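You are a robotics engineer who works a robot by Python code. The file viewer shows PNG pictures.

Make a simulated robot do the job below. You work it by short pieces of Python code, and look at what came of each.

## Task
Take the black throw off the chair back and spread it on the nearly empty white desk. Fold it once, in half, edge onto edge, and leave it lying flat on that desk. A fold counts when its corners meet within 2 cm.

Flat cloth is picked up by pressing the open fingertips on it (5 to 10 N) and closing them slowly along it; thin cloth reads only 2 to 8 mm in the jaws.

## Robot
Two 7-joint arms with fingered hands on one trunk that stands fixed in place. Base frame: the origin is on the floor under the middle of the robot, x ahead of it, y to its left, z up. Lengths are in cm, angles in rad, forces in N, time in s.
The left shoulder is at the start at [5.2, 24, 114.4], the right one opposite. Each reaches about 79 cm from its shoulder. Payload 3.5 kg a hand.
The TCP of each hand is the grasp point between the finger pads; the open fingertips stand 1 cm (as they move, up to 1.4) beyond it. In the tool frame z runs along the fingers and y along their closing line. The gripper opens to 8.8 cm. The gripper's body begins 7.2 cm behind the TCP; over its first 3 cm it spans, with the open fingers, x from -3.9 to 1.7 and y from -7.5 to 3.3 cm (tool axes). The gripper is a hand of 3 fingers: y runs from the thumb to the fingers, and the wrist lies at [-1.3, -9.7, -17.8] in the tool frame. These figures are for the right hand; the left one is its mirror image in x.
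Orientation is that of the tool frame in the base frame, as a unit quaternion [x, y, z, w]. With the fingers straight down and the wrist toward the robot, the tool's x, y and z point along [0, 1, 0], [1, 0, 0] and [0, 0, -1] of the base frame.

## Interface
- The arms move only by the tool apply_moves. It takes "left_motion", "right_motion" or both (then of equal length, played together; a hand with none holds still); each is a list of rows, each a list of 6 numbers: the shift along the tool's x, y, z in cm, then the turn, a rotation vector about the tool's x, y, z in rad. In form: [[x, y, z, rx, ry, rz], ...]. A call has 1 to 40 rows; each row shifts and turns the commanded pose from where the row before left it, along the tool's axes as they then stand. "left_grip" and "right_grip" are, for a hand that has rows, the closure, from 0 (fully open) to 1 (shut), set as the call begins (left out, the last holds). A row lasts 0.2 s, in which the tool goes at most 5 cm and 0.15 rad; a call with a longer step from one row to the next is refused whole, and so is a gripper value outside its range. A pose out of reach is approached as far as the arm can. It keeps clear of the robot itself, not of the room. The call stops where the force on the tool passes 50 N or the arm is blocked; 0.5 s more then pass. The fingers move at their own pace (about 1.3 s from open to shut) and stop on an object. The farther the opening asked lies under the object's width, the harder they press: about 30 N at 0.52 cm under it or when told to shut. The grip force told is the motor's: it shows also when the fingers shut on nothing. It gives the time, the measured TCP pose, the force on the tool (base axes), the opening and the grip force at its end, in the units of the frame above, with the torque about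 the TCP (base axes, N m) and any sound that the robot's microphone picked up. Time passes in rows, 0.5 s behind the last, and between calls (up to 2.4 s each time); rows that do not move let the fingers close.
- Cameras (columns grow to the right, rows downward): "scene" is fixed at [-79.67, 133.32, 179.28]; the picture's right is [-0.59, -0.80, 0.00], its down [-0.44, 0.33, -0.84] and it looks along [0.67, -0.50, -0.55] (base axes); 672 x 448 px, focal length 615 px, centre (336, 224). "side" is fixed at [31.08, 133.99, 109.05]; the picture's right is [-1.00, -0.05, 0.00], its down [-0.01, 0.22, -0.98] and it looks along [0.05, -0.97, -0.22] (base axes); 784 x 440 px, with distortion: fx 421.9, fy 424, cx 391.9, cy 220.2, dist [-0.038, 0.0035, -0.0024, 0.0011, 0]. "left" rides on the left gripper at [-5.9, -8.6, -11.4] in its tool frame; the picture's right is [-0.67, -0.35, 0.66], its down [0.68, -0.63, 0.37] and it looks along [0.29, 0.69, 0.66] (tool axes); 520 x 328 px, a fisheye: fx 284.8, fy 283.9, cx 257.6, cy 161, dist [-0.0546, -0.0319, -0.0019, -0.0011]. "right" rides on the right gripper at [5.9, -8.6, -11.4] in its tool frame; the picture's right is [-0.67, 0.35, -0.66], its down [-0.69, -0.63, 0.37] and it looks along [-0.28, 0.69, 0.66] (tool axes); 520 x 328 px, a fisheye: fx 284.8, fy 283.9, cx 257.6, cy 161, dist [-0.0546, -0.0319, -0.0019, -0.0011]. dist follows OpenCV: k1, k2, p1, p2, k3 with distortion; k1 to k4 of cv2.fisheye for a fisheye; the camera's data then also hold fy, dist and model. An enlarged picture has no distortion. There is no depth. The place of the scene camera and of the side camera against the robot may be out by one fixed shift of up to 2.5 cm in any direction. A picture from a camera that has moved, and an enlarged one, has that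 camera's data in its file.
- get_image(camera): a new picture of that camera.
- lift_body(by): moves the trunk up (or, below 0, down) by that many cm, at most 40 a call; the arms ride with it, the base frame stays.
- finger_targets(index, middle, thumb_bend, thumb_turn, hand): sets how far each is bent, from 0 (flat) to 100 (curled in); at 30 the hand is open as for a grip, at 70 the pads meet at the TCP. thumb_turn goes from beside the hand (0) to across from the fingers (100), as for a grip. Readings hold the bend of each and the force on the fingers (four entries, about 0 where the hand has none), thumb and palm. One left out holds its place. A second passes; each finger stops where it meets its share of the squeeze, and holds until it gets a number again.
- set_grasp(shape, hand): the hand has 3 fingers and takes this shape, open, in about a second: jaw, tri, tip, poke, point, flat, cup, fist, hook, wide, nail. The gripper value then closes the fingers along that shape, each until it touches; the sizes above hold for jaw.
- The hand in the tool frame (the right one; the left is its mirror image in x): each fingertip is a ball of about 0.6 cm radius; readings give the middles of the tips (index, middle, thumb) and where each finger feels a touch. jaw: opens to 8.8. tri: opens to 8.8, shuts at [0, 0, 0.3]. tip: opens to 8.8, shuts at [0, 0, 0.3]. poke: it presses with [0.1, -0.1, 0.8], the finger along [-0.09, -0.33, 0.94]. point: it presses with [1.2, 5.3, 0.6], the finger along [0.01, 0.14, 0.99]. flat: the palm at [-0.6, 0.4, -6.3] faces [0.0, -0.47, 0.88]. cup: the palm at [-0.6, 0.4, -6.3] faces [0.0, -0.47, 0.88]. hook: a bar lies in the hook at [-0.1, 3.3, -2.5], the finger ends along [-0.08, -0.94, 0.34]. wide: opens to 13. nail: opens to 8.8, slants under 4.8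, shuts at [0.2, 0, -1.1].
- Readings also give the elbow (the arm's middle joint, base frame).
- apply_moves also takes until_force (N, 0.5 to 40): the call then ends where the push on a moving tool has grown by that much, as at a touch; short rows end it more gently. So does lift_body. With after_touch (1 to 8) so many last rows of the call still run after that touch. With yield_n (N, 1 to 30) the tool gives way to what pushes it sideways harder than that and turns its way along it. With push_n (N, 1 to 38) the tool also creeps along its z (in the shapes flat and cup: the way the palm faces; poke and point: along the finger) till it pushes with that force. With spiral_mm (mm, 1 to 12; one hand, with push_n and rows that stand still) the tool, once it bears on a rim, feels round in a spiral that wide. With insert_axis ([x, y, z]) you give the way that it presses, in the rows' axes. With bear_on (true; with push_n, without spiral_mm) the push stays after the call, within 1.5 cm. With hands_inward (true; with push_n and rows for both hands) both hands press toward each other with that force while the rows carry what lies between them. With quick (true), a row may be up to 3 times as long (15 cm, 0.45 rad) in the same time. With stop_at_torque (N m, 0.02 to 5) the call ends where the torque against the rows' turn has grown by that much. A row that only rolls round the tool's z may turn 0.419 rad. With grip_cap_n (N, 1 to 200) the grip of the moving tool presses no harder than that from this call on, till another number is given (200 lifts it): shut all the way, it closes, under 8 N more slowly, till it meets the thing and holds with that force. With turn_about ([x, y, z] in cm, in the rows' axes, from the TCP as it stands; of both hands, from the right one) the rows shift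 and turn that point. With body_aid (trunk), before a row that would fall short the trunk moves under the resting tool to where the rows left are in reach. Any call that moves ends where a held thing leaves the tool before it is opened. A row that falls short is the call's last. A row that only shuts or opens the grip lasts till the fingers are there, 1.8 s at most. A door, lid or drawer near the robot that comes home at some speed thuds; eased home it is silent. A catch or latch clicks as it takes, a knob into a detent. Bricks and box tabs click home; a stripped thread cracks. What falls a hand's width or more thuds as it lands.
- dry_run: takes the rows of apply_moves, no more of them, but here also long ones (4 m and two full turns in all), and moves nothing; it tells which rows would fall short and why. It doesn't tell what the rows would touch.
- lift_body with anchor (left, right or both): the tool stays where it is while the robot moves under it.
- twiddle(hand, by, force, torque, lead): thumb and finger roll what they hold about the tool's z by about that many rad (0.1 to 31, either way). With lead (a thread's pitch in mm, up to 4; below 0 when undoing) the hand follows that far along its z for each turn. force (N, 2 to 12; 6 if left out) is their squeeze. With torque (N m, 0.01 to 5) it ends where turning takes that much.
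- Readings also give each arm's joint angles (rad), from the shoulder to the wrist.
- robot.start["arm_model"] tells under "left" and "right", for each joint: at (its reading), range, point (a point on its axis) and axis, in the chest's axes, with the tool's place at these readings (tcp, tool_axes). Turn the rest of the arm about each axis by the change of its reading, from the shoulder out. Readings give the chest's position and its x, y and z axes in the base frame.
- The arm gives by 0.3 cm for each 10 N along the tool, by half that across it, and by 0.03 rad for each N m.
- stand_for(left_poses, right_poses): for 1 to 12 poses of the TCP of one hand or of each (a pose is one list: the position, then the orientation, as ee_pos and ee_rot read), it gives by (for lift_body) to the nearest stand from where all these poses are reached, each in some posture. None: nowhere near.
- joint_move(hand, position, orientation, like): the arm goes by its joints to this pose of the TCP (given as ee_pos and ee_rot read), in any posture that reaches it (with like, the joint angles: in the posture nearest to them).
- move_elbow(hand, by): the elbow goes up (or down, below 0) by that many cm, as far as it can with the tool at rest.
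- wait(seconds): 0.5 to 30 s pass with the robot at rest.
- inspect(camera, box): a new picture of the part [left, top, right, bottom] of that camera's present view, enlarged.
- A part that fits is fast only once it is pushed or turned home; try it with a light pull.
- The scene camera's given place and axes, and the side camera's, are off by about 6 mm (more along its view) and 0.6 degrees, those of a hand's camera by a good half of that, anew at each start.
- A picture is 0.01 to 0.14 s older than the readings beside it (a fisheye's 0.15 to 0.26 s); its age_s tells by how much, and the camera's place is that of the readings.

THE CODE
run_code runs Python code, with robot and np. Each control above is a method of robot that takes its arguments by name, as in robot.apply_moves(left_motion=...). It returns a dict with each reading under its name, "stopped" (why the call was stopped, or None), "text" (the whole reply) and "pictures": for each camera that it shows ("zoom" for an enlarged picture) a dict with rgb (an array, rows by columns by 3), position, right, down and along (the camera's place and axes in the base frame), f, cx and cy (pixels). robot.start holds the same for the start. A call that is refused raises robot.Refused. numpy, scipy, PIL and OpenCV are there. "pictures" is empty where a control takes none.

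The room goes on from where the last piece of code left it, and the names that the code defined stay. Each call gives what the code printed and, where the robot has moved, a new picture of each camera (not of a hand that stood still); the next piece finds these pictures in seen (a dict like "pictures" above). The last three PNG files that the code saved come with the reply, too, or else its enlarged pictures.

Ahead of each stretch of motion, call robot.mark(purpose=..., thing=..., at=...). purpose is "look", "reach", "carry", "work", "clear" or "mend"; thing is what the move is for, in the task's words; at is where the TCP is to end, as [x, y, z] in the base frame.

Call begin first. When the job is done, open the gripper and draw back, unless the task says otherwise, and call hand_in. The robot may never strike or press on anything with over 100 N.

Request:
begin()

```text
The code runs in /workdir/runs/start0.
time_s: 0.0
left_ee_pos: [37.85, 39.08, 113.91]
left_ee_rot: [0.708, 0.706, 0.0, 0.0]
left_ft_force: [-1.2, 0.1, 0.6]
left_torque: [0.01, 0.0, 0.01]
left_grip_width: 8.76
left_grip_force: 0.1
left_shape: jaw
left_bend: [30.0, 30.0, 30.0, 97.0]
left_finger forces: [0.0, 0.1, 0.1, 0.0, 0.1, 0.0]
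left_fingertips: [[-0.47, 4.78, 0.16], [0.9, 5.09, 0.25], [-0.04, -4.97, 0.11]]
left_joint angles: [0.026, 1.59, 0.771, 2.157, 2.199, -1.915, 1.222]
left_elbow: [7.95, 54.3, 116.82]
right_ee_pos: [40.04, 5.87, 108.65]
right_ee_rot: [0.707, 0.707, -0.001, 0.0]
right_ft_force: [-0.1, 0.5, 1.1]
right_torque: [0.0, -0.02, 0.03]
right_grip_width: 8.75
right_grip_force: 0.0
right_shape: jaw
right_bend: [30.0, 30.0, 30.0, 97.0]
right_finger forces: [0.0, 0.0, 0.0, 0.0, 0.0, 0.0]
right_fingertips: [[0.45, 4.88, 0.22], [-0.87, 4.96, 0.22], [-0.02, -5.04, 0.11]]
right_joint angles: [2.325, 0.604, -1.578, 1.983, -2.138, 1.625, -1.73]
right_elbow: [31.34, -22.99, 135.42]
trunk travel left (down, up): [-22.5, 23.0]
chest position: [1.46, 0.16, 114.82]
chest axes: [[0.9899, -0.0002, -0.142], [0.0, 1.0, -0.0018], [0.142, 0.0017, 0.9899]]
at 0 s; pictures: scene, right, left, side
```

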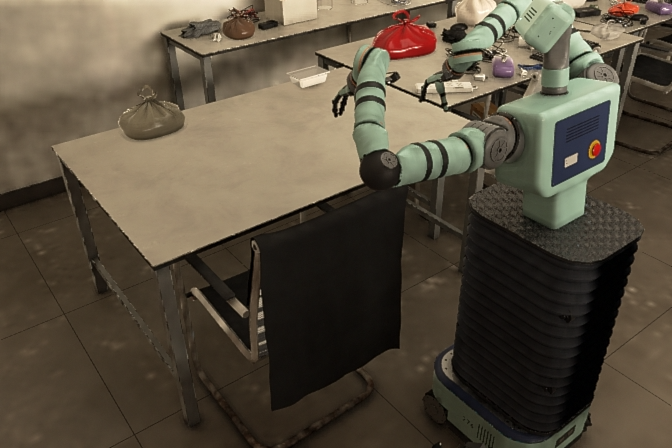

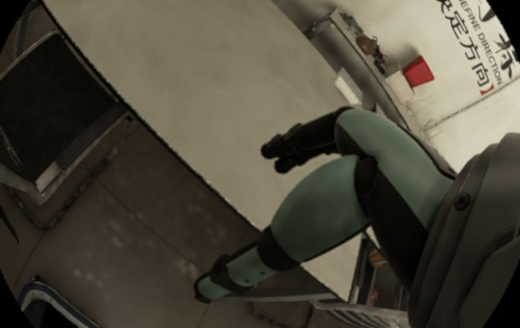

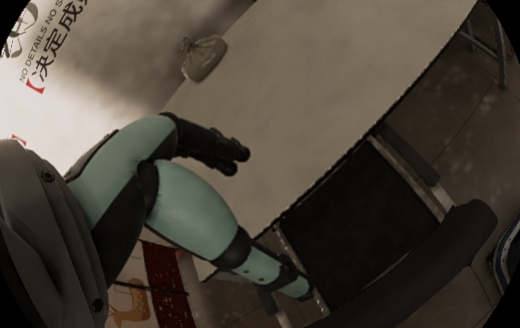

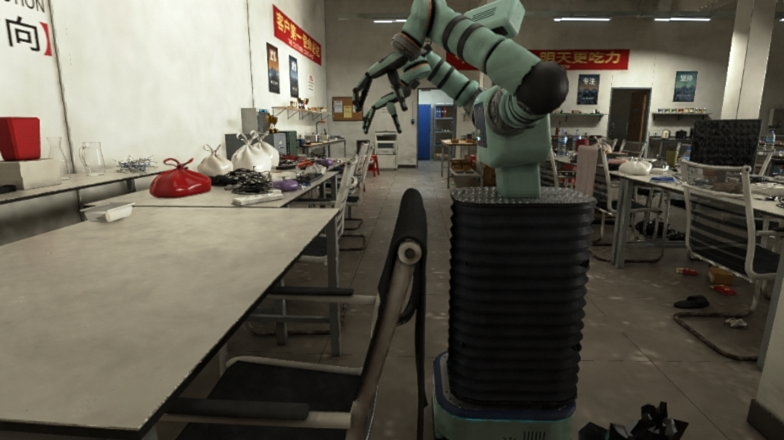

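```python
import numpy as np, cv2, json
from PIL import Image
S=robot.start
print(S.keys())
for k,v in S['pictures'].items():
    print(k,{a:(b if a!='rgb' else b.shape) for a,b in v.items()})
print(json.dumps(S['arm_model'],default=lambda o:np.array(o).tolist()))
z1=robot.inspect(camera='scene',box=[170,160,450,448])
z2=robot.inspect(camera='side',box=[300,160,520,440])
print(z1['text'])
```

```text
dict_keys(['stopped', 'text', 'time_s', 'left_ee_pos', 'left_ee_rot', 'left_ft_force', 'left_torque', 'left_grip_width', 'left_grip_force', 'left_shape', 'left_bend', 'left_finger forces', 'left_fingertips', 'left_joint angles', 'left_elbow', 'right_ee_pos', 'right_ee_rot', 'right_ft_force', 'right_torque', 'right_grip_width', 'right_grip_force', 'right_shape', 'right_bend', 'right_finger forces', 'right_fingertips', 'right_joint angles', 'right_elbow', 'trunk travel left (down, up)', 'chest position', 'chest axes', 'pictures', 'arm_model'])
scene {'position': array([-79.67, 133.32, 179.28]), 'right': array([-0.5937, -0.8047,  0.    ]), 'down': array([-0.4405,  0.3251, -0.8368]), 'along': array([ 0.6733, -0.4968, -0.5475]), 'f': 615.4, 'cx': 336.0, 'cy': 224.0, 'age_s': 0.04, 'rgb': (448, 672, 3)}
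right {'position': array([ 31.51,  11.66, 120.08]), 'right': array([ 0.3491, -0.6685,  0.6568]), 'down': array([-0.6285, -0.6869, -0.3651]), 'along': array([ 0.6951, -0.2853, -0.6599]), 'f': 284.8, 'cx': 257.6, 'cy': 161.0, 'fy': 283.9, 'dist': array([-0.0546, -0.0319, -0.0019, -0.0011]), 'model': 'fisheye', 'age_s': 0.202, 'rgb': (328, 520, 3)}
left {'position': array([ 29.18,  33.21, 125.06]), 'right': array([-0.3489, -0.67  , -0.6552]), 'down': array([-0.6292,  0.6856, -0.3661]), 'along': array([ 0.6946,  0.2845, -0.6607]), 'f': 284.8, 'cx': 257.6, 'cy': 161.0, 'fy': 283.9, 'dist': array([-0.0546, -0.0319, -0.0019, -0.0011]), 'model': 'fisheye', 'age_s': 0.251, 'rgb': (328, 520, 3)}
side {'position': array([ 31.08, 133.99, 109.05]), 'right': array([-0.9986, -0.0527,  0.    ]), 'down': array([-0.0116,  0.2197, -0.9755]), 'along': array([ 0.0514, -0.9741, -0.22  ]), 'f': 421.9, 'cx': 391.9, 'cy': 220.2, 'fy': 424.0, 'dist': array([-0.038 ,  0.0035, -0.0024,  0.0011,  0.    ]), 'model': 'radial', 'age_s': 0.024, 'rgb': (440, 784, 3)}
{"left": {"at": [0.02635, 1.59052, 0.77056, 2.15758, 2.19946, -1.91393, 1.22191], "range": [[-1.15192, 2.96706], [-0.40143, 2.56563], [-2.56563, 2.56563], [0.03491, 2.51327], [-2.86234, 2.86234], [-2.86234, 2.86234], [-3.00197, 3.00197]], "point": [[3.71, 17.1, 0.12], [3.77, 23.84, 0.13], [3.83, 32.87, 0.33], [5.99, 53.89, 2.85], [12.41, 51.04, 9.39], [23.63, 39.95, 20.75], [27.54, 39.96, 16.87]], "axis": [[0.0009, -0.9548, -0.2972], [0.9996, -0.0076, 0.0274], [-0.007, -0.9997, -0.0216], [0.7161, 0.0101, -0.6979], [-0.5773, 0.5705, -0.5841], [-0.9282, -0.2949, -0.2269], [-0.7103, -0.0019, 0.7039]], "slides": [false, false, false, false, false, false, false], "tcp": [35.77, 38.73, 4.53], "tool_axes": [[0.0005, 1.0, 0.0032], [0.9896, -0.0009,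 0.1437], [0.1437, 0.0031, -0.9896]]}, "right": {"at": [2.32513, 0.60371, -1.57778, 1.98322, -2.13803, 1.62543, -1.72927], "range": [[-1.15192, 2.96706], [-0.40143, 2.56563], [-2.56563, 2.56563], [0.03491, 2.51327], [-2.86234, 2.86234], [-2.86234, 2.86234], [-3.00197, 3.00197]], "point": [[3.72, -17.5, 0.06], [5.17, -23.25, 3.26], [11.44, -24.1, 9.71], [26.7, -23.27, 24.51], [28.12, -13.91, 22.93], [26.68, 4.1, 15.78], [30.58, 4.12, 11.9]], "axis": [[-0.0004, -0.9559, 0.2939], [0.6865, -0.214, -0.6949], [0.6937, -0.0936, 0.7141], [-0.685, 0.2208, 0.6943], [-0.0741, 0.9269, -0.3679], [-0.2477, 0.1393, -0.9588], [0.7096, 0.0028, -0.7046]], "slides": [false, false, false, false, false, false, false], "tcp": [38.8, 5.43, -0.44], "tool_axes": [[-0.001, 1.0, 0.003], [0.9898, 0.0006, 0.1427], [0.1427, 0.0031, -0.9898]]}}
1.56 times; it has an f, cx and cy of its own
at 0 s; pictures: 002_zoom.png, 003_zoom.png
```

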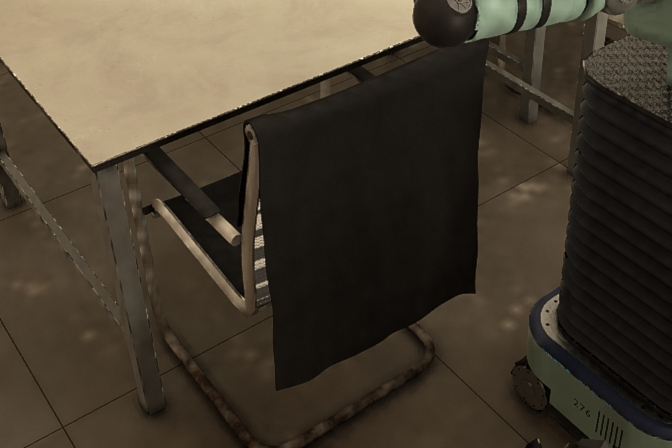

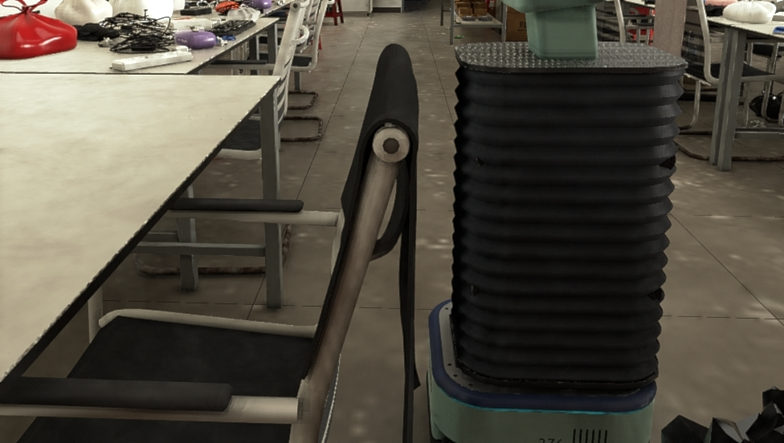

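```python
def save(p,name,gamma=1.0,scale=1):
    im=p['rgb'] if isinstance(p,dict) else p
    im=(255*(im/255.)**gamma).astype(np.uint8)
    if scale!=1: im=cv2.resize(im,None,fx=scale,fy=scale,interpolation=cv2.INTER_CUBIC)
    Image.fromarray(im).save(name)
P0=S['pictures']
save(P0['left'],'a.png',0.5,2)
save(P0['right'],'b.png',0.5,2)
save(P0['scene'],'c.png',0.6,2)
```

```text
at 0 s; pictures: a.png, b.png, c.png
```

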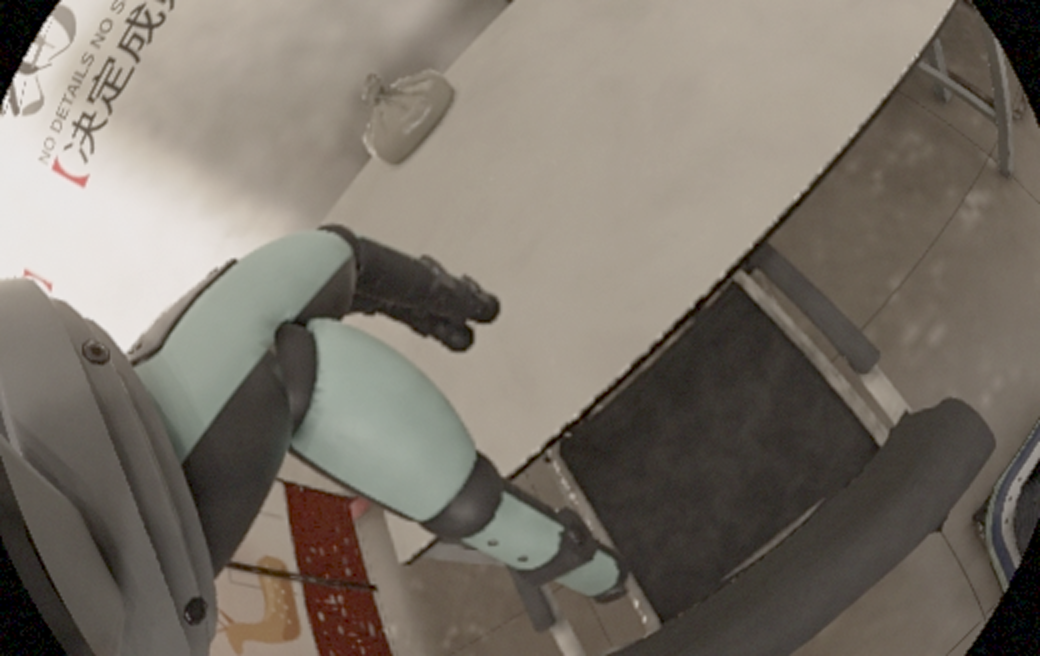

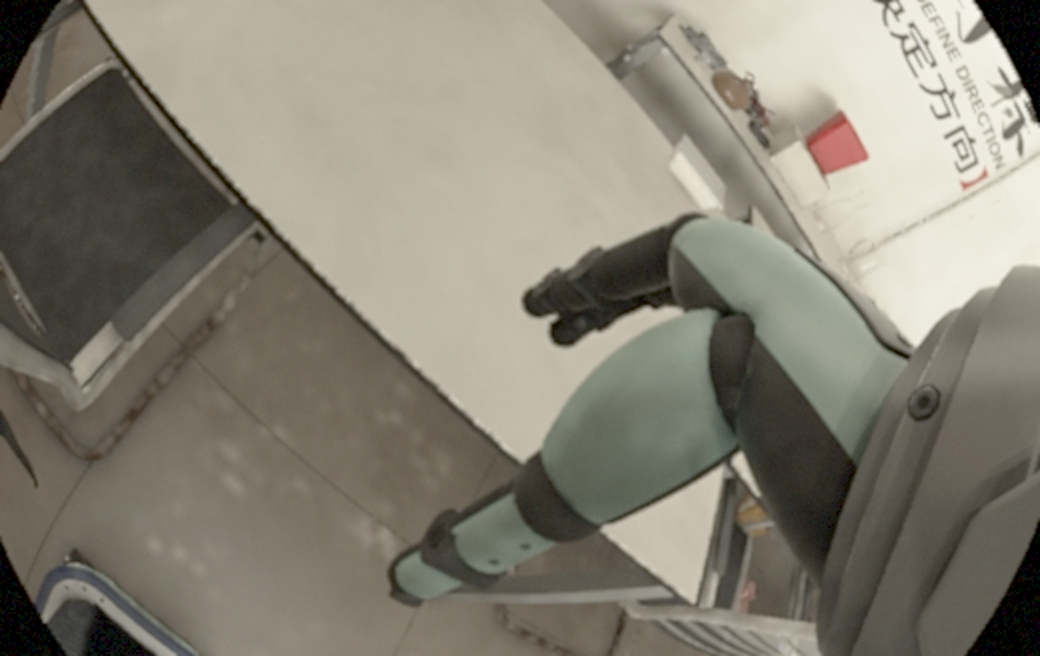

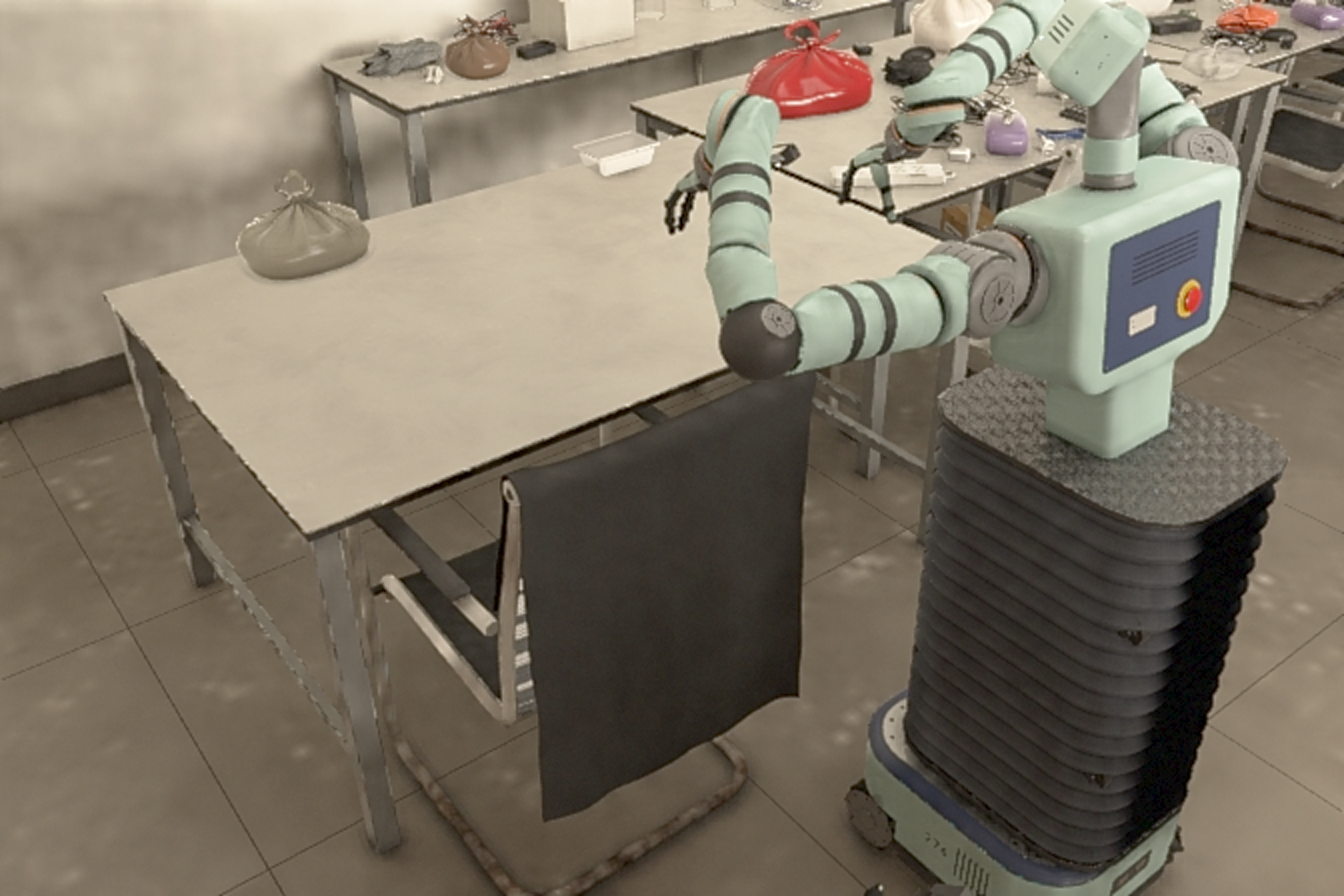

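```python
def ray(p,u,v):
    fx=p['f'];fy=p.get('fy',fx)
    K=np.array([[fx,0,p['cx']],[0,fy,p['cy']],[0,0,1.]])
    pt=np.array([[[u,v]]],float)
    m=p.get('model')
    if m=='fisheye':
        xd=(u-p['cx'])/fx; yd=(v-p['cy'])/fy; td=np.hypot(xd,yd); k=p['dist']; t=td
        for i in range(30):
            g=t*(1+k[0]*t**2+k[1]*t**4+k[2]*t**6+k[3]*t**8)-td
            dg=1+3*k[0]*t**2+5*k[1]*t**4+7*k[2]*t**6+9*k[3]*t**8
            t-=g/dg
        s=np.sin(t)/max(td,1e-9)
        c=np.array([xd*s,yd*s,np.cos(t)])
    elif m=='radial':
        x,y=cv2.undistortPoints(pt,K,np.array(p['dist']))[0,0]; c=np.array([x,y,1])
    else:
        c=np.array([(u-p['cx'])/fx,(v-p['cy'])/fy,1])
    d=c[0]*np.array(p['right'])+c[1]*np.array(p['down'])+c[2]*np.array(p['along'])
    return np.array(p['position'],float),d/np.linalg.norm(d)
def proj(p,X):
    X=np.atleast_2d(np.array(X,float))-p['position']
    c=np.stack([X@p['right'],X@p['down'],X@p['along']],1)
    fx=p['f'];fy=p.get('fy',fx); m=p.get('model')
    if m=='fisheye':
        r=np.hypot(c[:,0],c[:,1]); t=np.arctan2(r,c[:,2]); k=p['dist']
        td=t*(1+k[0]*t**2+k[1]*t**4+k[2]*t**6+k[3]*t**8)
        x=c[:,0]/np.maximum(r,1e-9)*td;y=c[:,1]/np.maximum(r,1e-9)*td
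    else:
        x=c[:,0]/c[:,2];y=c[:,1]/c[:,2]
        if m=='radial':
            k1,k2,p1,p2,k3=p['dist'];r2=x*x+y*y;f=1+k1*r2+k2*r2**2+k3*r2**3
            x,y=x*f+2*p1*x*y+p2*(r2+2*x*x),y*f+p1*(r2+2*y*y)+2*p2*x*y
    return np.stack([x*fx+p['cx'],y*fy+p['cy']],1)
def onz(p,u,v,z):
    o,d=ray(p,u,v); return o+d*(z-o[2])/d[2]
def onax(p,u,v,ax,val):
    o,d=ray(p,u,v); return o+d*(val-o[ax])/d[ax]
def tri(*obs):
    A=np.zeros((3,3));b=np.zeros(3);R=[]
    for p,u,v in obs:
        o,d=ray(p,u,v);M=np.eye(3)-np.outer(d,d);A+=M;b+=M@o;R.append((o,M))
    X=np.linalg.solve(A,b)
    return X.round(2),[round(float(np.linalg.norm(M@(X-o))),2) for o,M in R]
np.set_printoptions(precision=2,suppress=True)
sc=P0['scene'];sd=P0['side'];L0=P0['left'];R0=P0['right']
print('desk near-left',tri((sc,154,267),(sd,140,430),(L0,200,282)))
print('desk near-left',tri((sc,154,267),(sd,140,430)))
print('desk near-right',tri((sd,338,209),(R0,350,301)))
print('rail end',tri((sc,254.5,245),(sd,409.5,252.5)))
for z in (74,75,76,77,78):
    print(z,onz(sc,154,267,z),onz(sc,52,146,z),onz(sd,140,430,z),onz(sd,338,209,z),onz(L0,200,282,z),onz(R0,350,301,z))
def zoom(cam,box,name=None,gamma=0.55):
    r=robot.inspect(camera=cam,box=box); p=r['pictures']['zoom']
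    if name: save(p,name,gamma)
    return p
za=zoom('side',[360,180,460,340],'a.png')
zb=zoom('left',[300,160,520,328],'b.png')
zc=zoom('side',[330,280,490,440],'c.png')
```

```text
desk near-left (array([65.48, 91.25, 72.01]), [0.28, 0.38, 0.48])
desk near-left (array([64.68, 91.66, 72.41]), [0.04, 0.04])
desk near-right (array([ 68.01, -63.1 ,  70.1 ]), [0.71, 0.71])
rail end (array([31.83, 75.95, 91.61]), [0.41, 0.41])
74 [62.47 92.3  74.  ] [159.57  93.58  74.  ] [63.26 93.45 74.  ] [ 63.45 -41.6   74.  ] [64.68 89.35 74.  ] [ 65.98 -57.79  74.  ]
75 [61.12 92.69 75.  ] [157.29  93.95  75.  ] [62.34 94.61 75.  ] [ 62.53 -36.59  75.  ] [63.98 88.25 75.  ] [ 65.23 -56.28  75.  ]
76 [59.77 93.08 76.  ] [155.02  94.33  76.  ] [61.43 95.77 76.  ] [ 61.6  -31.58  76.  ] [63.29 87.15 76.  ] [ 64.48 -54.78  76.  ]
77 [58.42 93.47 77.  ] [152.75  94.71  77.  ] [60.51 96.92 77.  ] [ 60.68 -26.57  77.  ] [62.59 86.05 77.  ] [ 63.74 -53.27  77.  ]
78 [57.07 93.86 78.  ] [150.48  95.09  78.  ] [59.59 98.08 78.  ] [ 59.76 -21.56  78.  ] [61.9  84.95 78.  ] [ 62.99 -51.76  78.  ]
at 0 s; pictures: a.png, b.png, c.png
```

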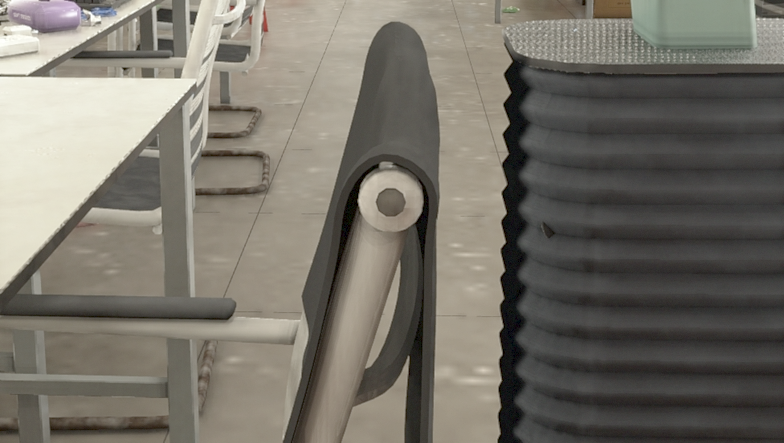

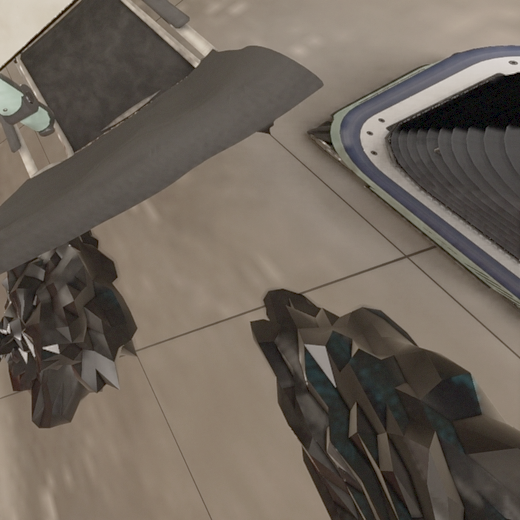

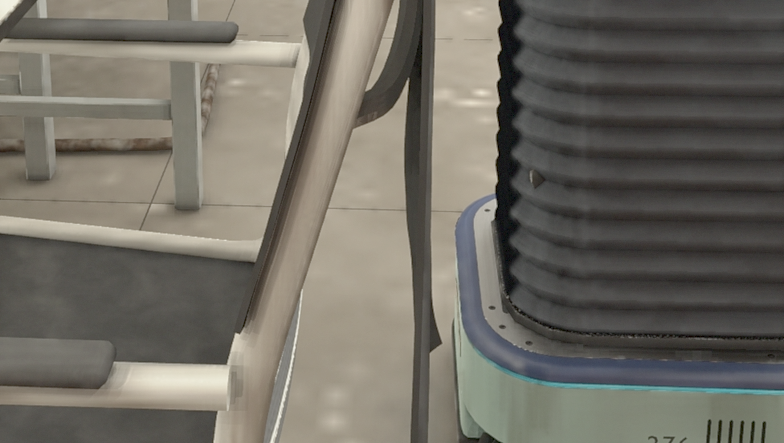

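```python
print('cloth rear-bottom far corner',tri((sc,399.5,348),(zc,441,344)))
print('rear-bottom near corner', [onax(sc,272,410,0,x) for x in (28,29,30,31)])
print('rear bottom far', [onax(sc,399.5,348,0,x) for x in (26,27,28,29,30)])
print('front near corner',[onax(zc,238,333,1,y) for y in (72,74,76)])
print('top far end',[onz(za,395,21,z) for z in (92,93,94,95)])
print('top near end',[onax(za,392,155,1,y) for y in (72,74,76)])
print('rail end', onax(za,391,201,1,76), 'radius', onax(za,359,201,1,76),onax(za,423,201,1,76))
print('left cam far end',[onz(L0,478,200,z) for z in (90,92,94)],[onz(L0,497,220,z) for z in (90,92,94)])
s1=zoom('scene',[235,220,295,280],'a.png')
s2=zoom('scene',[360,170,430,240],'b.png')
s3=zoom('right',[0,0,160,260],'c.png')
```

```text
cloth rear-bottom far corner (array([26.77, 28.8 , 32.51]), [0.85, 0.85])
rear-bottom near corner [array([28. , 77. , 36.1]), array([29.  , 76.48, 34.77]), array([30.  , 75.95, 33.44]), array([31.  , 75.43, 32.11])]
rear bottom far [array([26.  , 29.46, 34.67]), array([27.  , 28.48, 33.3 ]), array([28.  , 27.49, 31.93]), array([29.  , 26.51, 30.56]), array([30.  , 25.53, 29.2 ])]
front near corner [array([40.78, 72.  , 63.67]), array([40.47, 74.  , 65.14]), array([40.15, 76.  , 66.6 ])]
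top far end [array([31.87, 17.29, 92.  ]), array([31.82, 24.14, 93.  ]), array([31.78, 30.98, 94.  ]), array([31.73, 37.83, 95.  ])]
top near end [array([31.59, 72.  , 92.6 ]), array([31.57, 74.  , 93.13]), array([31.56, 76.  , 93.66])]
rail end [31.58 76.   91.21] radius [33.24 76.   91.18] [29.94 76.   91.23]
left cam far end [array([34.01, 25.73, 90.  ]), array([33.74, 26.16, 92.  ]), array([33.46, 26.58, 94.  ])] [array([29.84, 25.22, 90.  ]), array([29.8 , 25.68, 92.  ]), array([29.76, 26.13, 94.  ])]
at 0 s; pictures: a.png, b.png, c.png
```

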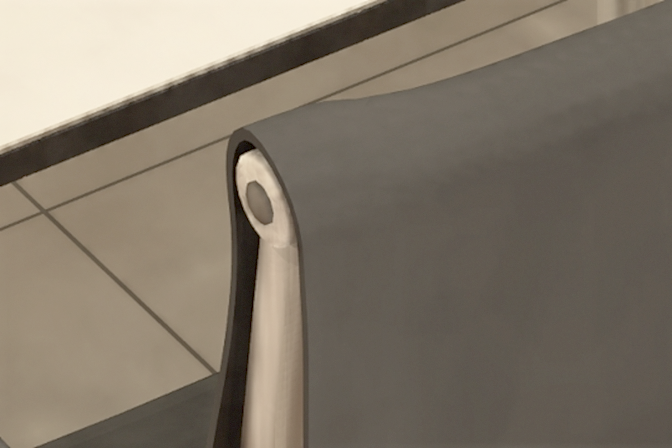

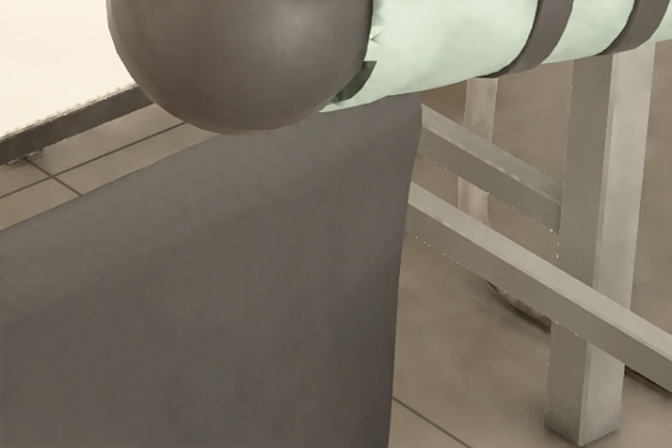

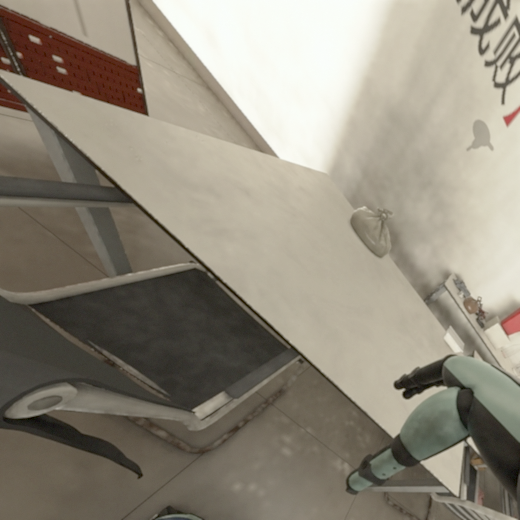

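```python
print({a:b for a,b in s3.items() if a!='rgb'})
print({a:b for a,b in zb.items() if a!='rgb'})
r1=zoom('right',[0,100,60,260],'a.png')
r2=zoom('right',[0,60,40,160],'b.png')
r3=zoom('left',[280,220,440,328],'c.png')
```

```text
{'position': array([ 31.51,  11.66, 120.08]), 'right': array([ 0.35, -0.67,  0.66]), 'down': array([-0.63, -0.69, -0.37]), 'along': array([ 0.7 , -0.29, -0.66]), 'f': 182.4, 'cx': 391.0, 'cy': 391.0, 'age_s': 0.202}
{'position': array([ 29.18,  33.21, 125.06]), 'right': array([-0.35, -0.67, -0.66]), 'down': array([-0.63,  0.69, -0.37]), 'along': array([ 0.69,  0.28, -0.66]), 'f': 241.8, 'cx': 1.3, 'cy': 1.3, 'age_s': 0.251}
at 0 s; pictures: a.png, b.png, c.png
```

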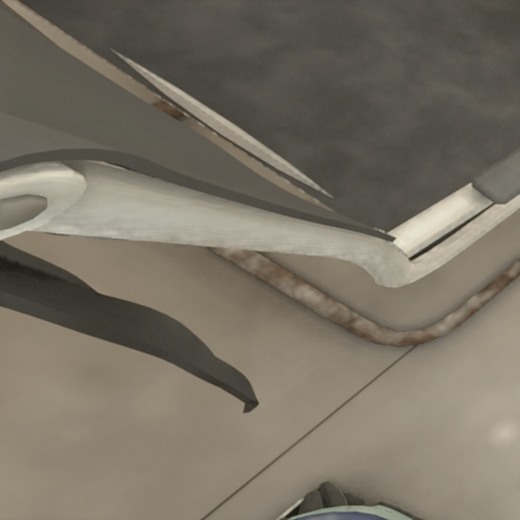

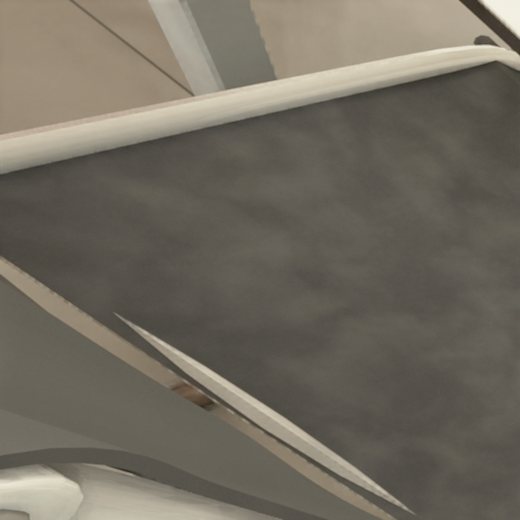

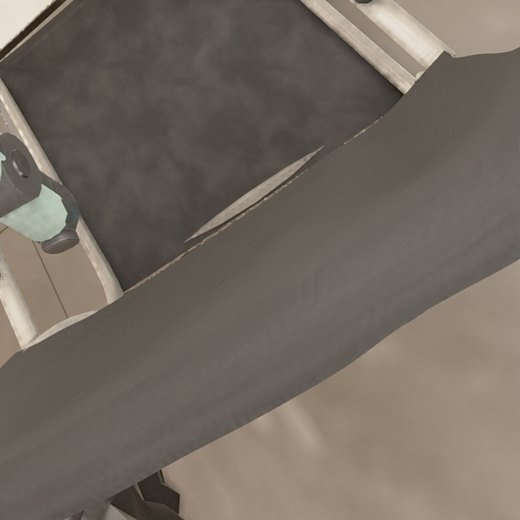

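```python
print('front right corner',tri((r1,392,238),(r3,445,51)))
print('rear right corner',tri((r1,258,404),(zb,271,133)), tri((r1,258,404),(zb,271,133),(sc,399.5,348),(zc,441,344)))
print('front left',tri((r3,22,350),(zc,238,333)))
print('rail right end', onz(s3,42,403,91.3))
from scipy.spatial.transform import Rotation as Rot
def Rq(q): return Rot.from_quat(q).as_matrix()
def qR(R): return Rot.from_matrix(R).as_quat()
R_down=np.array([[0,1,0],[1,0,0],[0,0,-1.]]).T
def Rz(a): return Rot.from_euler('z',a,degrees=True).as_matrix()
def Ry(a): return Rot.from_euler('y',a,degrees=True).as_matrix()
def Rx(a): return Rot.from_euler('x',a,degrees=True).as_matrix()
def pose(p,R): return [float(a) for a in p]+[float(a) for a in qR(R)]
for x in (70,75,80,85,90,95,100,105,110,115):
    out=[]
    for tilt in (0,20,40,60):
        r=robot.stand_for(left_poses=[pose([x,24,73],Ry(-tilt)@R_down)])
        out.append(r.get('by'))
    print(x,out)
print(r)
```

```text
front right corner (array([41.2 , 25.54, 65.31]), [0.13, 0.13])
rear right corner (array([27.35, 27.84, 28.83]), [0.42, 0.42]) (array([27.27, 27.78, 31.56]), [0.72, 0.33, 0.83, 1.1])
front left (array([40.46, 74.76, 65.71]), [0.11, 0.11])
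rail right end [31.3  25.73 91.3 ]
70 [-20.0, -20.0, -10.0, -20.0]
75 [-20.0, -20.0, -20.0, -20.0]
80 [-20.0, -20.0, -20.0, -20.0]
85 [None, -20.0, -20.0, -20.0]
90 [None, None, None, None]
95 [None, None, None, None]
100 [None, None, None, None]
105 [None, None, None, None]
110 [None, None, None, None]
115 [None, None, None, None]
{'stopped': None, 'text': 'by: None', 'by': None, 'pictures': {}}
at 0 s; pictures: scene, side
```

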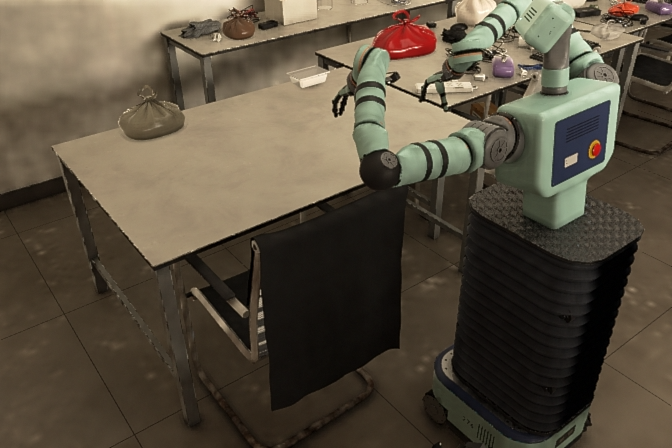

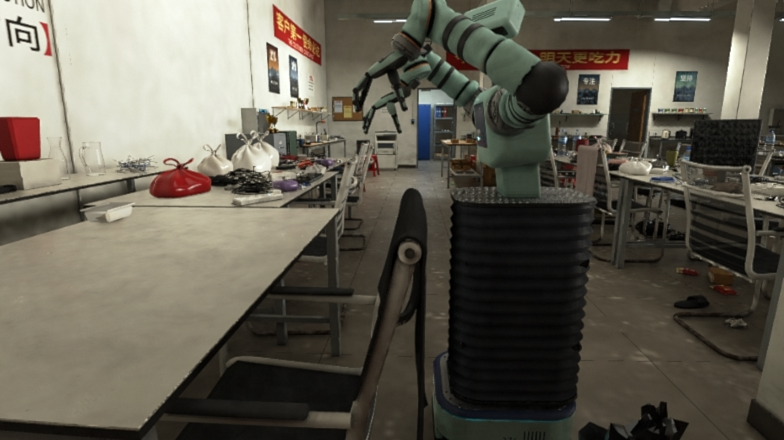

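```python
AM=S['arm_model']
def fk(side,q,full=False):
    m=AM[side]; R=np.eye(3); t=np.zeros(3); pts=[];axs=[]
    for i in range(7):
        p=R@np.array(m['point'][i])+t; a=R@np.array(m['axis'][i]); a/=np.linalg.norm(a)
        pts.append(p);axs.append(a)
        th=q[i]-m['at'][i]; K=np.array([[0,-a[2],a[1]],[a[2],0,-a[0]],[-a[1],a[0],0]])
        Ri=np.eye(3)+np.sin(th)*K+(1-np.cos(th))*K@K
        R=Ri@R; t=Ri@(t-p)+p
    P=R@np.array(m['tcp'])+t; RT=R@np.array(m['tool_axes']).T
    return (P,RT,np.array(pts),np.array(axs)) if full else (P,RT)
for s in ('left','right'):
    P,RT,pts,axs=fk(s,AM[s]['at'],True)
    print(s,'upper',np.linalg.norm(pts[3]-pts[1]),'fore',np.linalg.norm(pts[5]-pts[3]),'wrist in tool',RT.T@(pts[5]-P), RT.T@axs[6])
# max reach per stand
import time
def sf(side,p,R):
    return robot.stand_for(**{side+'_poses':[pose(p,R)]})['by']
t0=time.time()
for z in (73,90,110,130):
    row=[]
    for x in range(74,98,2):
        row.append(sf('right',[x,-24,z],Ry(-{73:45,90:58,110:70,130:80}[z])@R_down))
    print(z,row)
print(time.time()-t0)
for u,v in ((452,200),(592,200),(450,370),(578,400),(433,400)):
    print(u,v,[onax(sd,u,v,1,y) for y in (15,20)])
for u,v in ((470,200),(497,183),(643,228),(620,255),(575,262)):
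    print(u,v,[onz(sc,u,v,z) for z in (88,90,92)])
```

```text
left upper 30.254409595958077 fore 28.73853162567635 wrist in tool [  1.27  -9.68 -17.79] [-0.  -0.6 -0.8]
right upper 30.250682636925735 fore 28.728560701852082 wrist in tool [ -1.27  -9.68 -17.79] [-0.   0.6  0.8]
73 [-20.0, -20.0, -20.0, -20.0, -20.0, -20.0, -20.0, -20.0, -20.0, None, None, None]
90 [-10.0, -10.0, -20.0, -20.0, -20.0, -20.0, -20.0, -20.0, -20.0, -20.0, None, None]
110 [-10.0, -10.0, -10.0, -20.0, -20.0, -20.0, -20.0, -20.0, -20.0, None, None, None]
130 [-10.0, -10.0, -10.0, -10.0, -10.0, None, None, None, None, None, None, None]
5.123626232147217
452 200 [array([20.25, 15.  , 88.23]), array([20.7 , 20.  , 89.11])]
592 200 [array([-18.99,  15.  ,  88.58]), array([-16.89,  20.  ,  89.44])]
450 370 [array([19.09, 15.  , 34.3 ]), array([19.59, 20.  , 37.44])]
578 400 [array([-21.7 ,  15.  ,  24.57]), array([-19.48,  20.  ,  28.12])]
433 400 [array([24.15, 15.  , 23.3 ]), array([24.44, 20.  , 26.9 ])]
470 200 [array([19.83, 11.93, 88.  ]), array([17.65, 14.59, 90.  ]), array([15.47, 17.25, 92.  ])]
497 183 [array([21.93, -2.  , 88.  ]), array([19.7 ,  0.97, 90.  ]), array([17.47,  3.93, 92.  ])]
643 228 [array([-17.89, -14.61,  88.  ]), array([-19.24, -11.37,  90.  ]), array([-20.59,  -8.13,  92.  ])]
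620 255 [array([-21.29,   1.46,  88.  ]), array([-22.57,   4.35,  90.  ]), array([-23.85,   7.24,  92.  ])]
575 262 [array([-16.37,  13.08,  88.  ]), array([-17.75,  15.72,  90.  ]), array([-19.14,  18.35,  92.  ])]
at 0 s; pictures: scene, side
```

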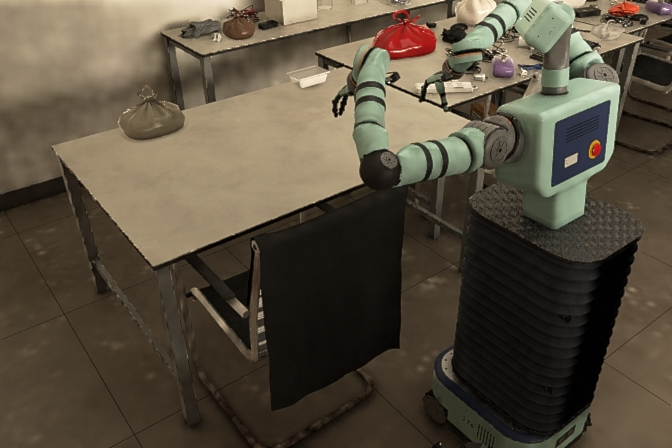

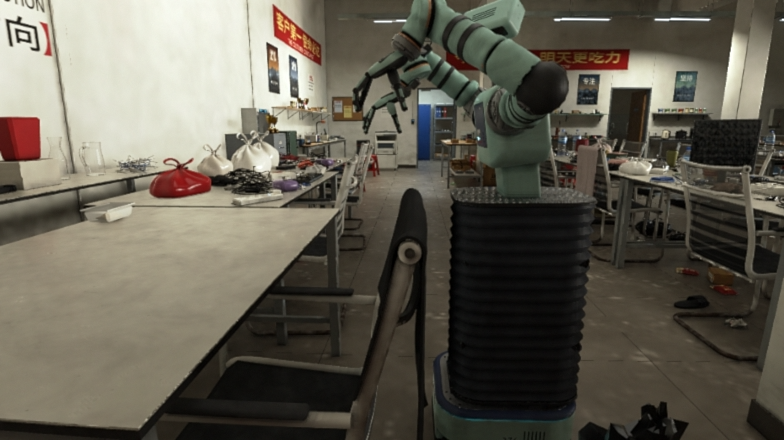

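```python
from scipy.spatial.transform import Slerp
from scipy.interpolate import CubicSpline, PchipInterpolator
def unit(v): v=np.array(v,float); return v/np.linalg.norm(v)
def frame(z,y):
    z=unit(z); y=np.array(y,float); y=unit(y-z*(y@z)); return np.stack([np.cross(y,z),y,z],1)
ST=dict(S)
def cur(side): return np.array(ST[side+'_ee_pos'],float),Rq(ST[side+'_ee_rot'])
def rows_from(poses,p0,R0):
    rows=[];p,R=p0,R0
    for P,RR in poses:
        rows.append([float(a) for a in np.r_[R.T@(np.array(P)-p),Rot.from_matrix(R.T@RR).as_rotvec()]]); p,R=np.array(P,float),RR
    return rows
def path(p0,R0,wps,n=None,v=4.5,w=0.135,ease=True):
    """smooth path through waypoints [(p,R)], sampled within the row limits"""
    Ps=[np.array(p0,float)]+[np.array(a,float) for a,b in wps]; Rs=[R0]+[b for a,b in wps]
    c=[0]
    for i in range(1,len(Ps)):
        c.append(c[-1]+max(np.linalg.norm(Ps[i]-Ps[i-1])/v,Rot.from_matrix(Rs[i-1].T@Rs[i]).magnitude()/w,1e-3))
    c=np.array(c); fp=PchipInterpolator(c,np.array(Ps)); fr=Slerp(c,Rot.from_matrix(Rs))
    s=np.linspace(0,c[-1],600); PP=fp(s); RRr=fr(s)
    d=np.maximum(np.linalg.norm(np.diff(PP,axis=0),axis=1)/v,(RRr[:-1].inv()*RRr[1:]).magnitude()/w)+1e-9
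    L=np.r_[0,np.cumsum(d)]
    if n is None: n=int(np.ceil(L[-1]+(1 if ease else 0)))
    wts=np.ones(n)
    if ease and n>=3: wts[0]=wts[-1]=0.5
    t=np.cumsum(wts)/wts.sum()*L[-1]
    ss=np.clip(np.interp(t,L,s),0,c[-1])
    return [(fp(a),fr(a).as_matrix()) for a in ss]
for z in (72,66,60,52,45):
    out=[]
    for yaw,sl in ((0,20),(15,20),(30,20),(15,40),(30,40)):
        R=Rz(yaw)@Rx(-sl)@frame([0,1,0],[1,0,0])
        out.append(sf('right',[29,29,z],R))
    print(z,out)
p0,R0_=cur('right')
Rg=Rz(20)@Rx(-25)@frame([0,1,0],[1,0,0])
ps=path(p0,R0_,[([33,16,76],Rg),([29,29,68],Rg)])
r=robot.dry_run(right_motion=rows_from(ps,p0,R0_)); print(len(ps),{k:v for k,v in r.items() if k!='pictures'})
```

```text
72 [-10.0, -10.0, -10.0, 0.0, -10.0]
66 [None, -20.0, -20.0, -10.0, -20.0]
60 [None, -20.0, -10.0, None, -20.0]
52 [None, -20.0, -20.0, None, None]
45 [None, None, -20.0, None, None]
14 {'stopped': None, 'text': 'right hand would fall short: row 5, 6, 7, 8, 9, 10, 11, 12, 13, 14 (row 5: joint 5 at its end (1 is at the shoulder); short by 1.7 cm and 0.052 rad; the last pose is in reach with the trunk moved by -5.0 cm; with body_aid the robot looks for a place from which the rows are in reach)\nright fingertips at the last pose, as now bent (base frame): [[33.4, 31.0, 68.5], [33.7, 30.5, 67.2], [24.2, 27.3, 68.1]]', 'right hand would fall short': 'row 5, 6, 7, 8, 9, 10, 11, 12, 13, 14 (row 5: joint 5 at its end (1 is at the shoulder); short by 1.7 cm and 0.052 rad; the last pose is in reach with the trunk moved by -5.0 cm; with body_aid the robot looks for a place from which the rows are in reach)', 'right fingertips at the last pose, as now bent (base frame)': [[33.4, 31.0, 68.5], [33.7, 30.5, 67.2], [24.2, 27.3, 68.1]]}
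at 0 s; pictures: scene, side
```

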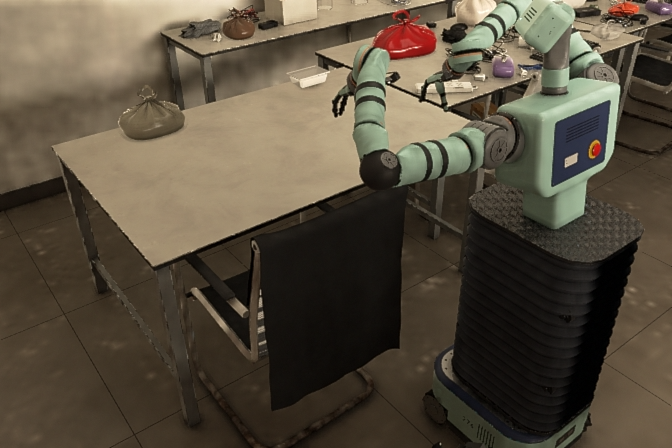

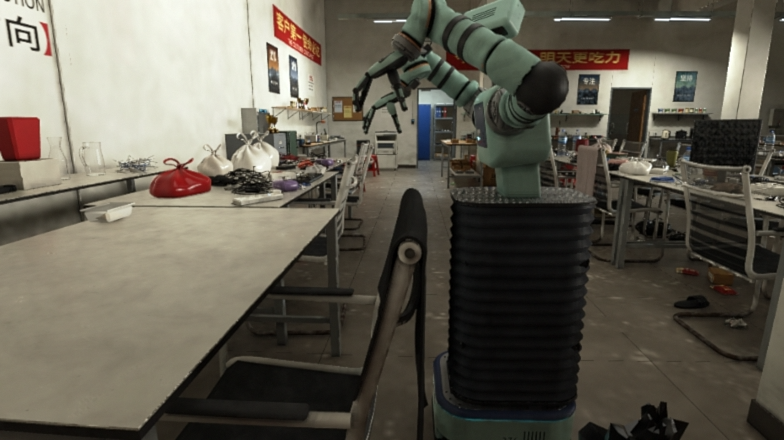

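```python
for z in (44,41,38,35):
    ok=[]
    for yaw in (20,30,40,50):
        for sl in (10,20,30,40):
            R=Rz(yaw)@Rx(-sl)@frame([0,1,0],[1,0,0])
            b=sf('right',[27.7,29.5,z],R)
            if b is not None: ok.append((yaw,sl,b))
    print(z,ok)
def chest_for(by):
    # rough guess, replaced by readings later
    pitch=0.142-0.0165*by; Rc=Ry(np.degrees(pitch))
    sh=np.array([5.2-0.42*by,0,114.4+by]); return sh-Rc@np.array([3.77,0,0.12]),Rc
def chest_now(): return np.array(ST['chest position'],float),np.array(ST['chest axes'],float).T
def ik(side,P,R,q0,chest,elbow=None,we=0.03,iters=60):
    c,Rc=chest; Pc=Rc.T@(np.array(P)-c); Rt=Rc.T@R; q=np.array(q0,float); rg=np.array(AM[side]['range'])
    Ec=None if elbow is None else Rc.T@(np.array(elbow)-c)
    for it in range(iters):
        p,RT,pts,axs=fk(side,q,True)
        e=np.r_[Pc-p,20*Rot.from_matrix(Rt@RT.T).as_rotvec()]
        J=np.vstack([np.cross(axs,p-pts).T,20*axs.T])
        if Ec is not None and it<iters-15:
            Je=np.zeros((3,7)); Je[:,:3]=np.cross(axs[:3],pts[3]-pts[:3]).T
            J2=np.vstack([J,we*Je]); e2=np.r_[e,we*(Ec-pts[3])]
        else: J2,e2=J,e
        dq=np.linalg.solve(J2.T@J2+0.3*np.eye(7),J2.T@e2)
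        m=np.abs(dq).max()
        if m>0.3: dq*=0.3/m
        q=np.clip(q+dq,rg[:,0],rg[:,1])
        if m<1e-4 and (Ec is None or it>=iters-15): break
    p,RT,pts,axs=fk(side,q,True)
    err=np.linalg.norm(np.r_[Pc-p,20*Rot.from_matrix(Rt@RT.T).as_rotvec()])
    return q,err,(Rc@pts.T).T+c
def postures(side,P,R,chest,elbow,n=24,seed=0):
    rs=np.random.RandomState(seed); rg=np.array(AM[side]['range']); out=[]
    for i in range(n):
        q0=rs.uniform(rg[:,0]*0.8,rg[:,1]*0.8)
        q,err,pts=ik(side,P,R,q0,chest,elbow,we=0.1,iters=70)
        if err<0.1 and not any(np.abs(q-o[0]).max()<0.25 for o in out): out.append((q,pts[3]))
    return out
ch=chest_for(-11)
RD=lambda tilt: Ry(-tilt)@R_down
keys={'R1':('right',[29,29,68],Rz(25)@Rx(-20)@frame([0,1,0],[1,0,0]),[35,-25,95]),
'R2':('right',[47,-5,155],RD(70),[25,-40,120]),
'R3':('right',[47,0,72],Rx(-20)@frame([0,1,0],[1,0,0]),[25,-40,90]),
'R4':('right',[60,-45,125],RD(50),[25,-50,105]),
'R5':('right',[82,-45,97],RD(55),[35,-35,110]),
'R6':('right',[68,-45,74],RD(30),[35,-45,100]),
'L1':('left',[47,0,100],Rx(20)@frame([0,-1,0],[1,0,0]),[20,50,115]),
'L2':('left',[47,5,165],RD(70),[25,40,120]),
'L4':('left',[60,45,125],RD(50),[25,50,115]),
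'L5':('left',[82,45,97],RD(55),[35,35,120]),
'L6':('left',[68,45,74],RD(30),[35,35,120])}
for k,(s,P,R,E) in keys.items():
    print(k)
    for q,e in postures(s,P,R,ch,E,n=14): print('   ',q,e)
```

```text
44 [(30, 20, -20.0), (40, 30, -20.0), (40, 40, -20.0), (50, 30, -20.0), (50, 40, -20.0)]
41 [(40, 40, -20.0)]
38 []
35 []
R1
    [ 1.39 -0.   -1.88  1.43 -0.54 -0.73 -2.76] [ 35.19 -14.42  87.03]
    [ 1.11  0.05 -1.61  1.43 -0.52 -0.51  3.  ] [ 31.19 -17.82  81.4 ]
    [ 1.39 -0.   -1.88  1.43  2.23  0.73  0.  ] [ 35.19 -14.42  87.03]
R2
    [ 2.88  0.83 -1.13  1.27  1.28 -1.71  1.46] [ 26.22 -27.58 132.74]
R3
    [ 1.    0.92 -1.39  1.95 -0.66 -0.53 -3.  ] [ 30.04 -42.46  88.35]
    [ 0.86  0.88 -1.21  1.95 -0.54 -0.43  3.  ] [ 27.44 -42.61  85.81]
    [ 0.9   0.9  -1.27  1.95  2.32  0.46 -0.27] [ 28.3  -42.62  86.65]
R4
    [ 1.12  1.42  0.25  1.65  1.44 -1.33  0.66] [ 25.33 -50.94 104.85]
    [ 2.97  1.93 -2.11  1.7  -2.03  0.72 -2.8 ] [ 15.67 -51.85 115.05]
    [ 1.15  1.37  0.28  1.65 -2.51  1.39  3.  ] [ 26.39 -50.41 104.13]
R5
    [ 2.05  1.07 -2.57  0.94  2.09  0.7   0.11] [ 36.86 -39.84 111.86]
    [ 2.05  0.54  2.57  0.94  0.04 -1.07 -1.87] [ 41.82 -28.51 109.65]
    [ 2.05  1.07 -2.57  0.94 -0.69 -0.7  -2.66] [ 36.86 -39.84 111.85]
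R6
    [ 1.61  1.34 -2.09  1.38 -0.65 -0.55  3.  ] [ 30.94 -47.41 105.36]
    [ 1.82  1.23 -2.47  1.37 -0.62 -0.7  -3.  ] [ 33.66 -44.81 107.62]
    [ 1.65  1.33 -2.15  1.38  2.2   0.57 -0.39] [ 31.35 -47.07 105.76]
L1
    [ 2.02  1.33 -1.67  2.44  0.25 -0.67 -3.  ] [ 32.4   43.97 113.97]
    [ 1.75  1.32 -1.36  2.44  0.47 -0.7   3.  ] [ 32.61  45.11 109.6 ]
L2
L4
    [ 0.96  1.7   0.13  1.63  1.52 -0.99  0.68] [ 19.55  52.11 109.85]
    [ 2.97  1.94 -2.11  1.69 -2.01  0.71 -2.82] [ 15.59  51.49 115.03]
    [ 0.95  1.69  0.14  1.63 -2.15  0.99 -2.99] [ 19.55  52.11 109.84]
L5
    [ 2.04  1.07 -2.57  0.93  2.07  0.7   0.14] [ 36.89  39.49 111.76]
    [ 2.04  0.55  2.57  0.93  0.04 -1.07 -1.87] [ 41.81  28.42 109.52]
    [ 2.04  1.07 -2.57  0.93 -0.71 -0.7  -2.64] [ 36.89  39.49 111.76]
L6
    [ 1.85  1.19 -2.57  1.36 -0.62 -0.74 -2.91] [ 34.47  43.5  108.11]
    [ 1.85  1.19 -2.56  1.36  2.14  0.74 -0.15] [ 34.41  43.58 108.07]
at 0 s; pictures: scene, side
```

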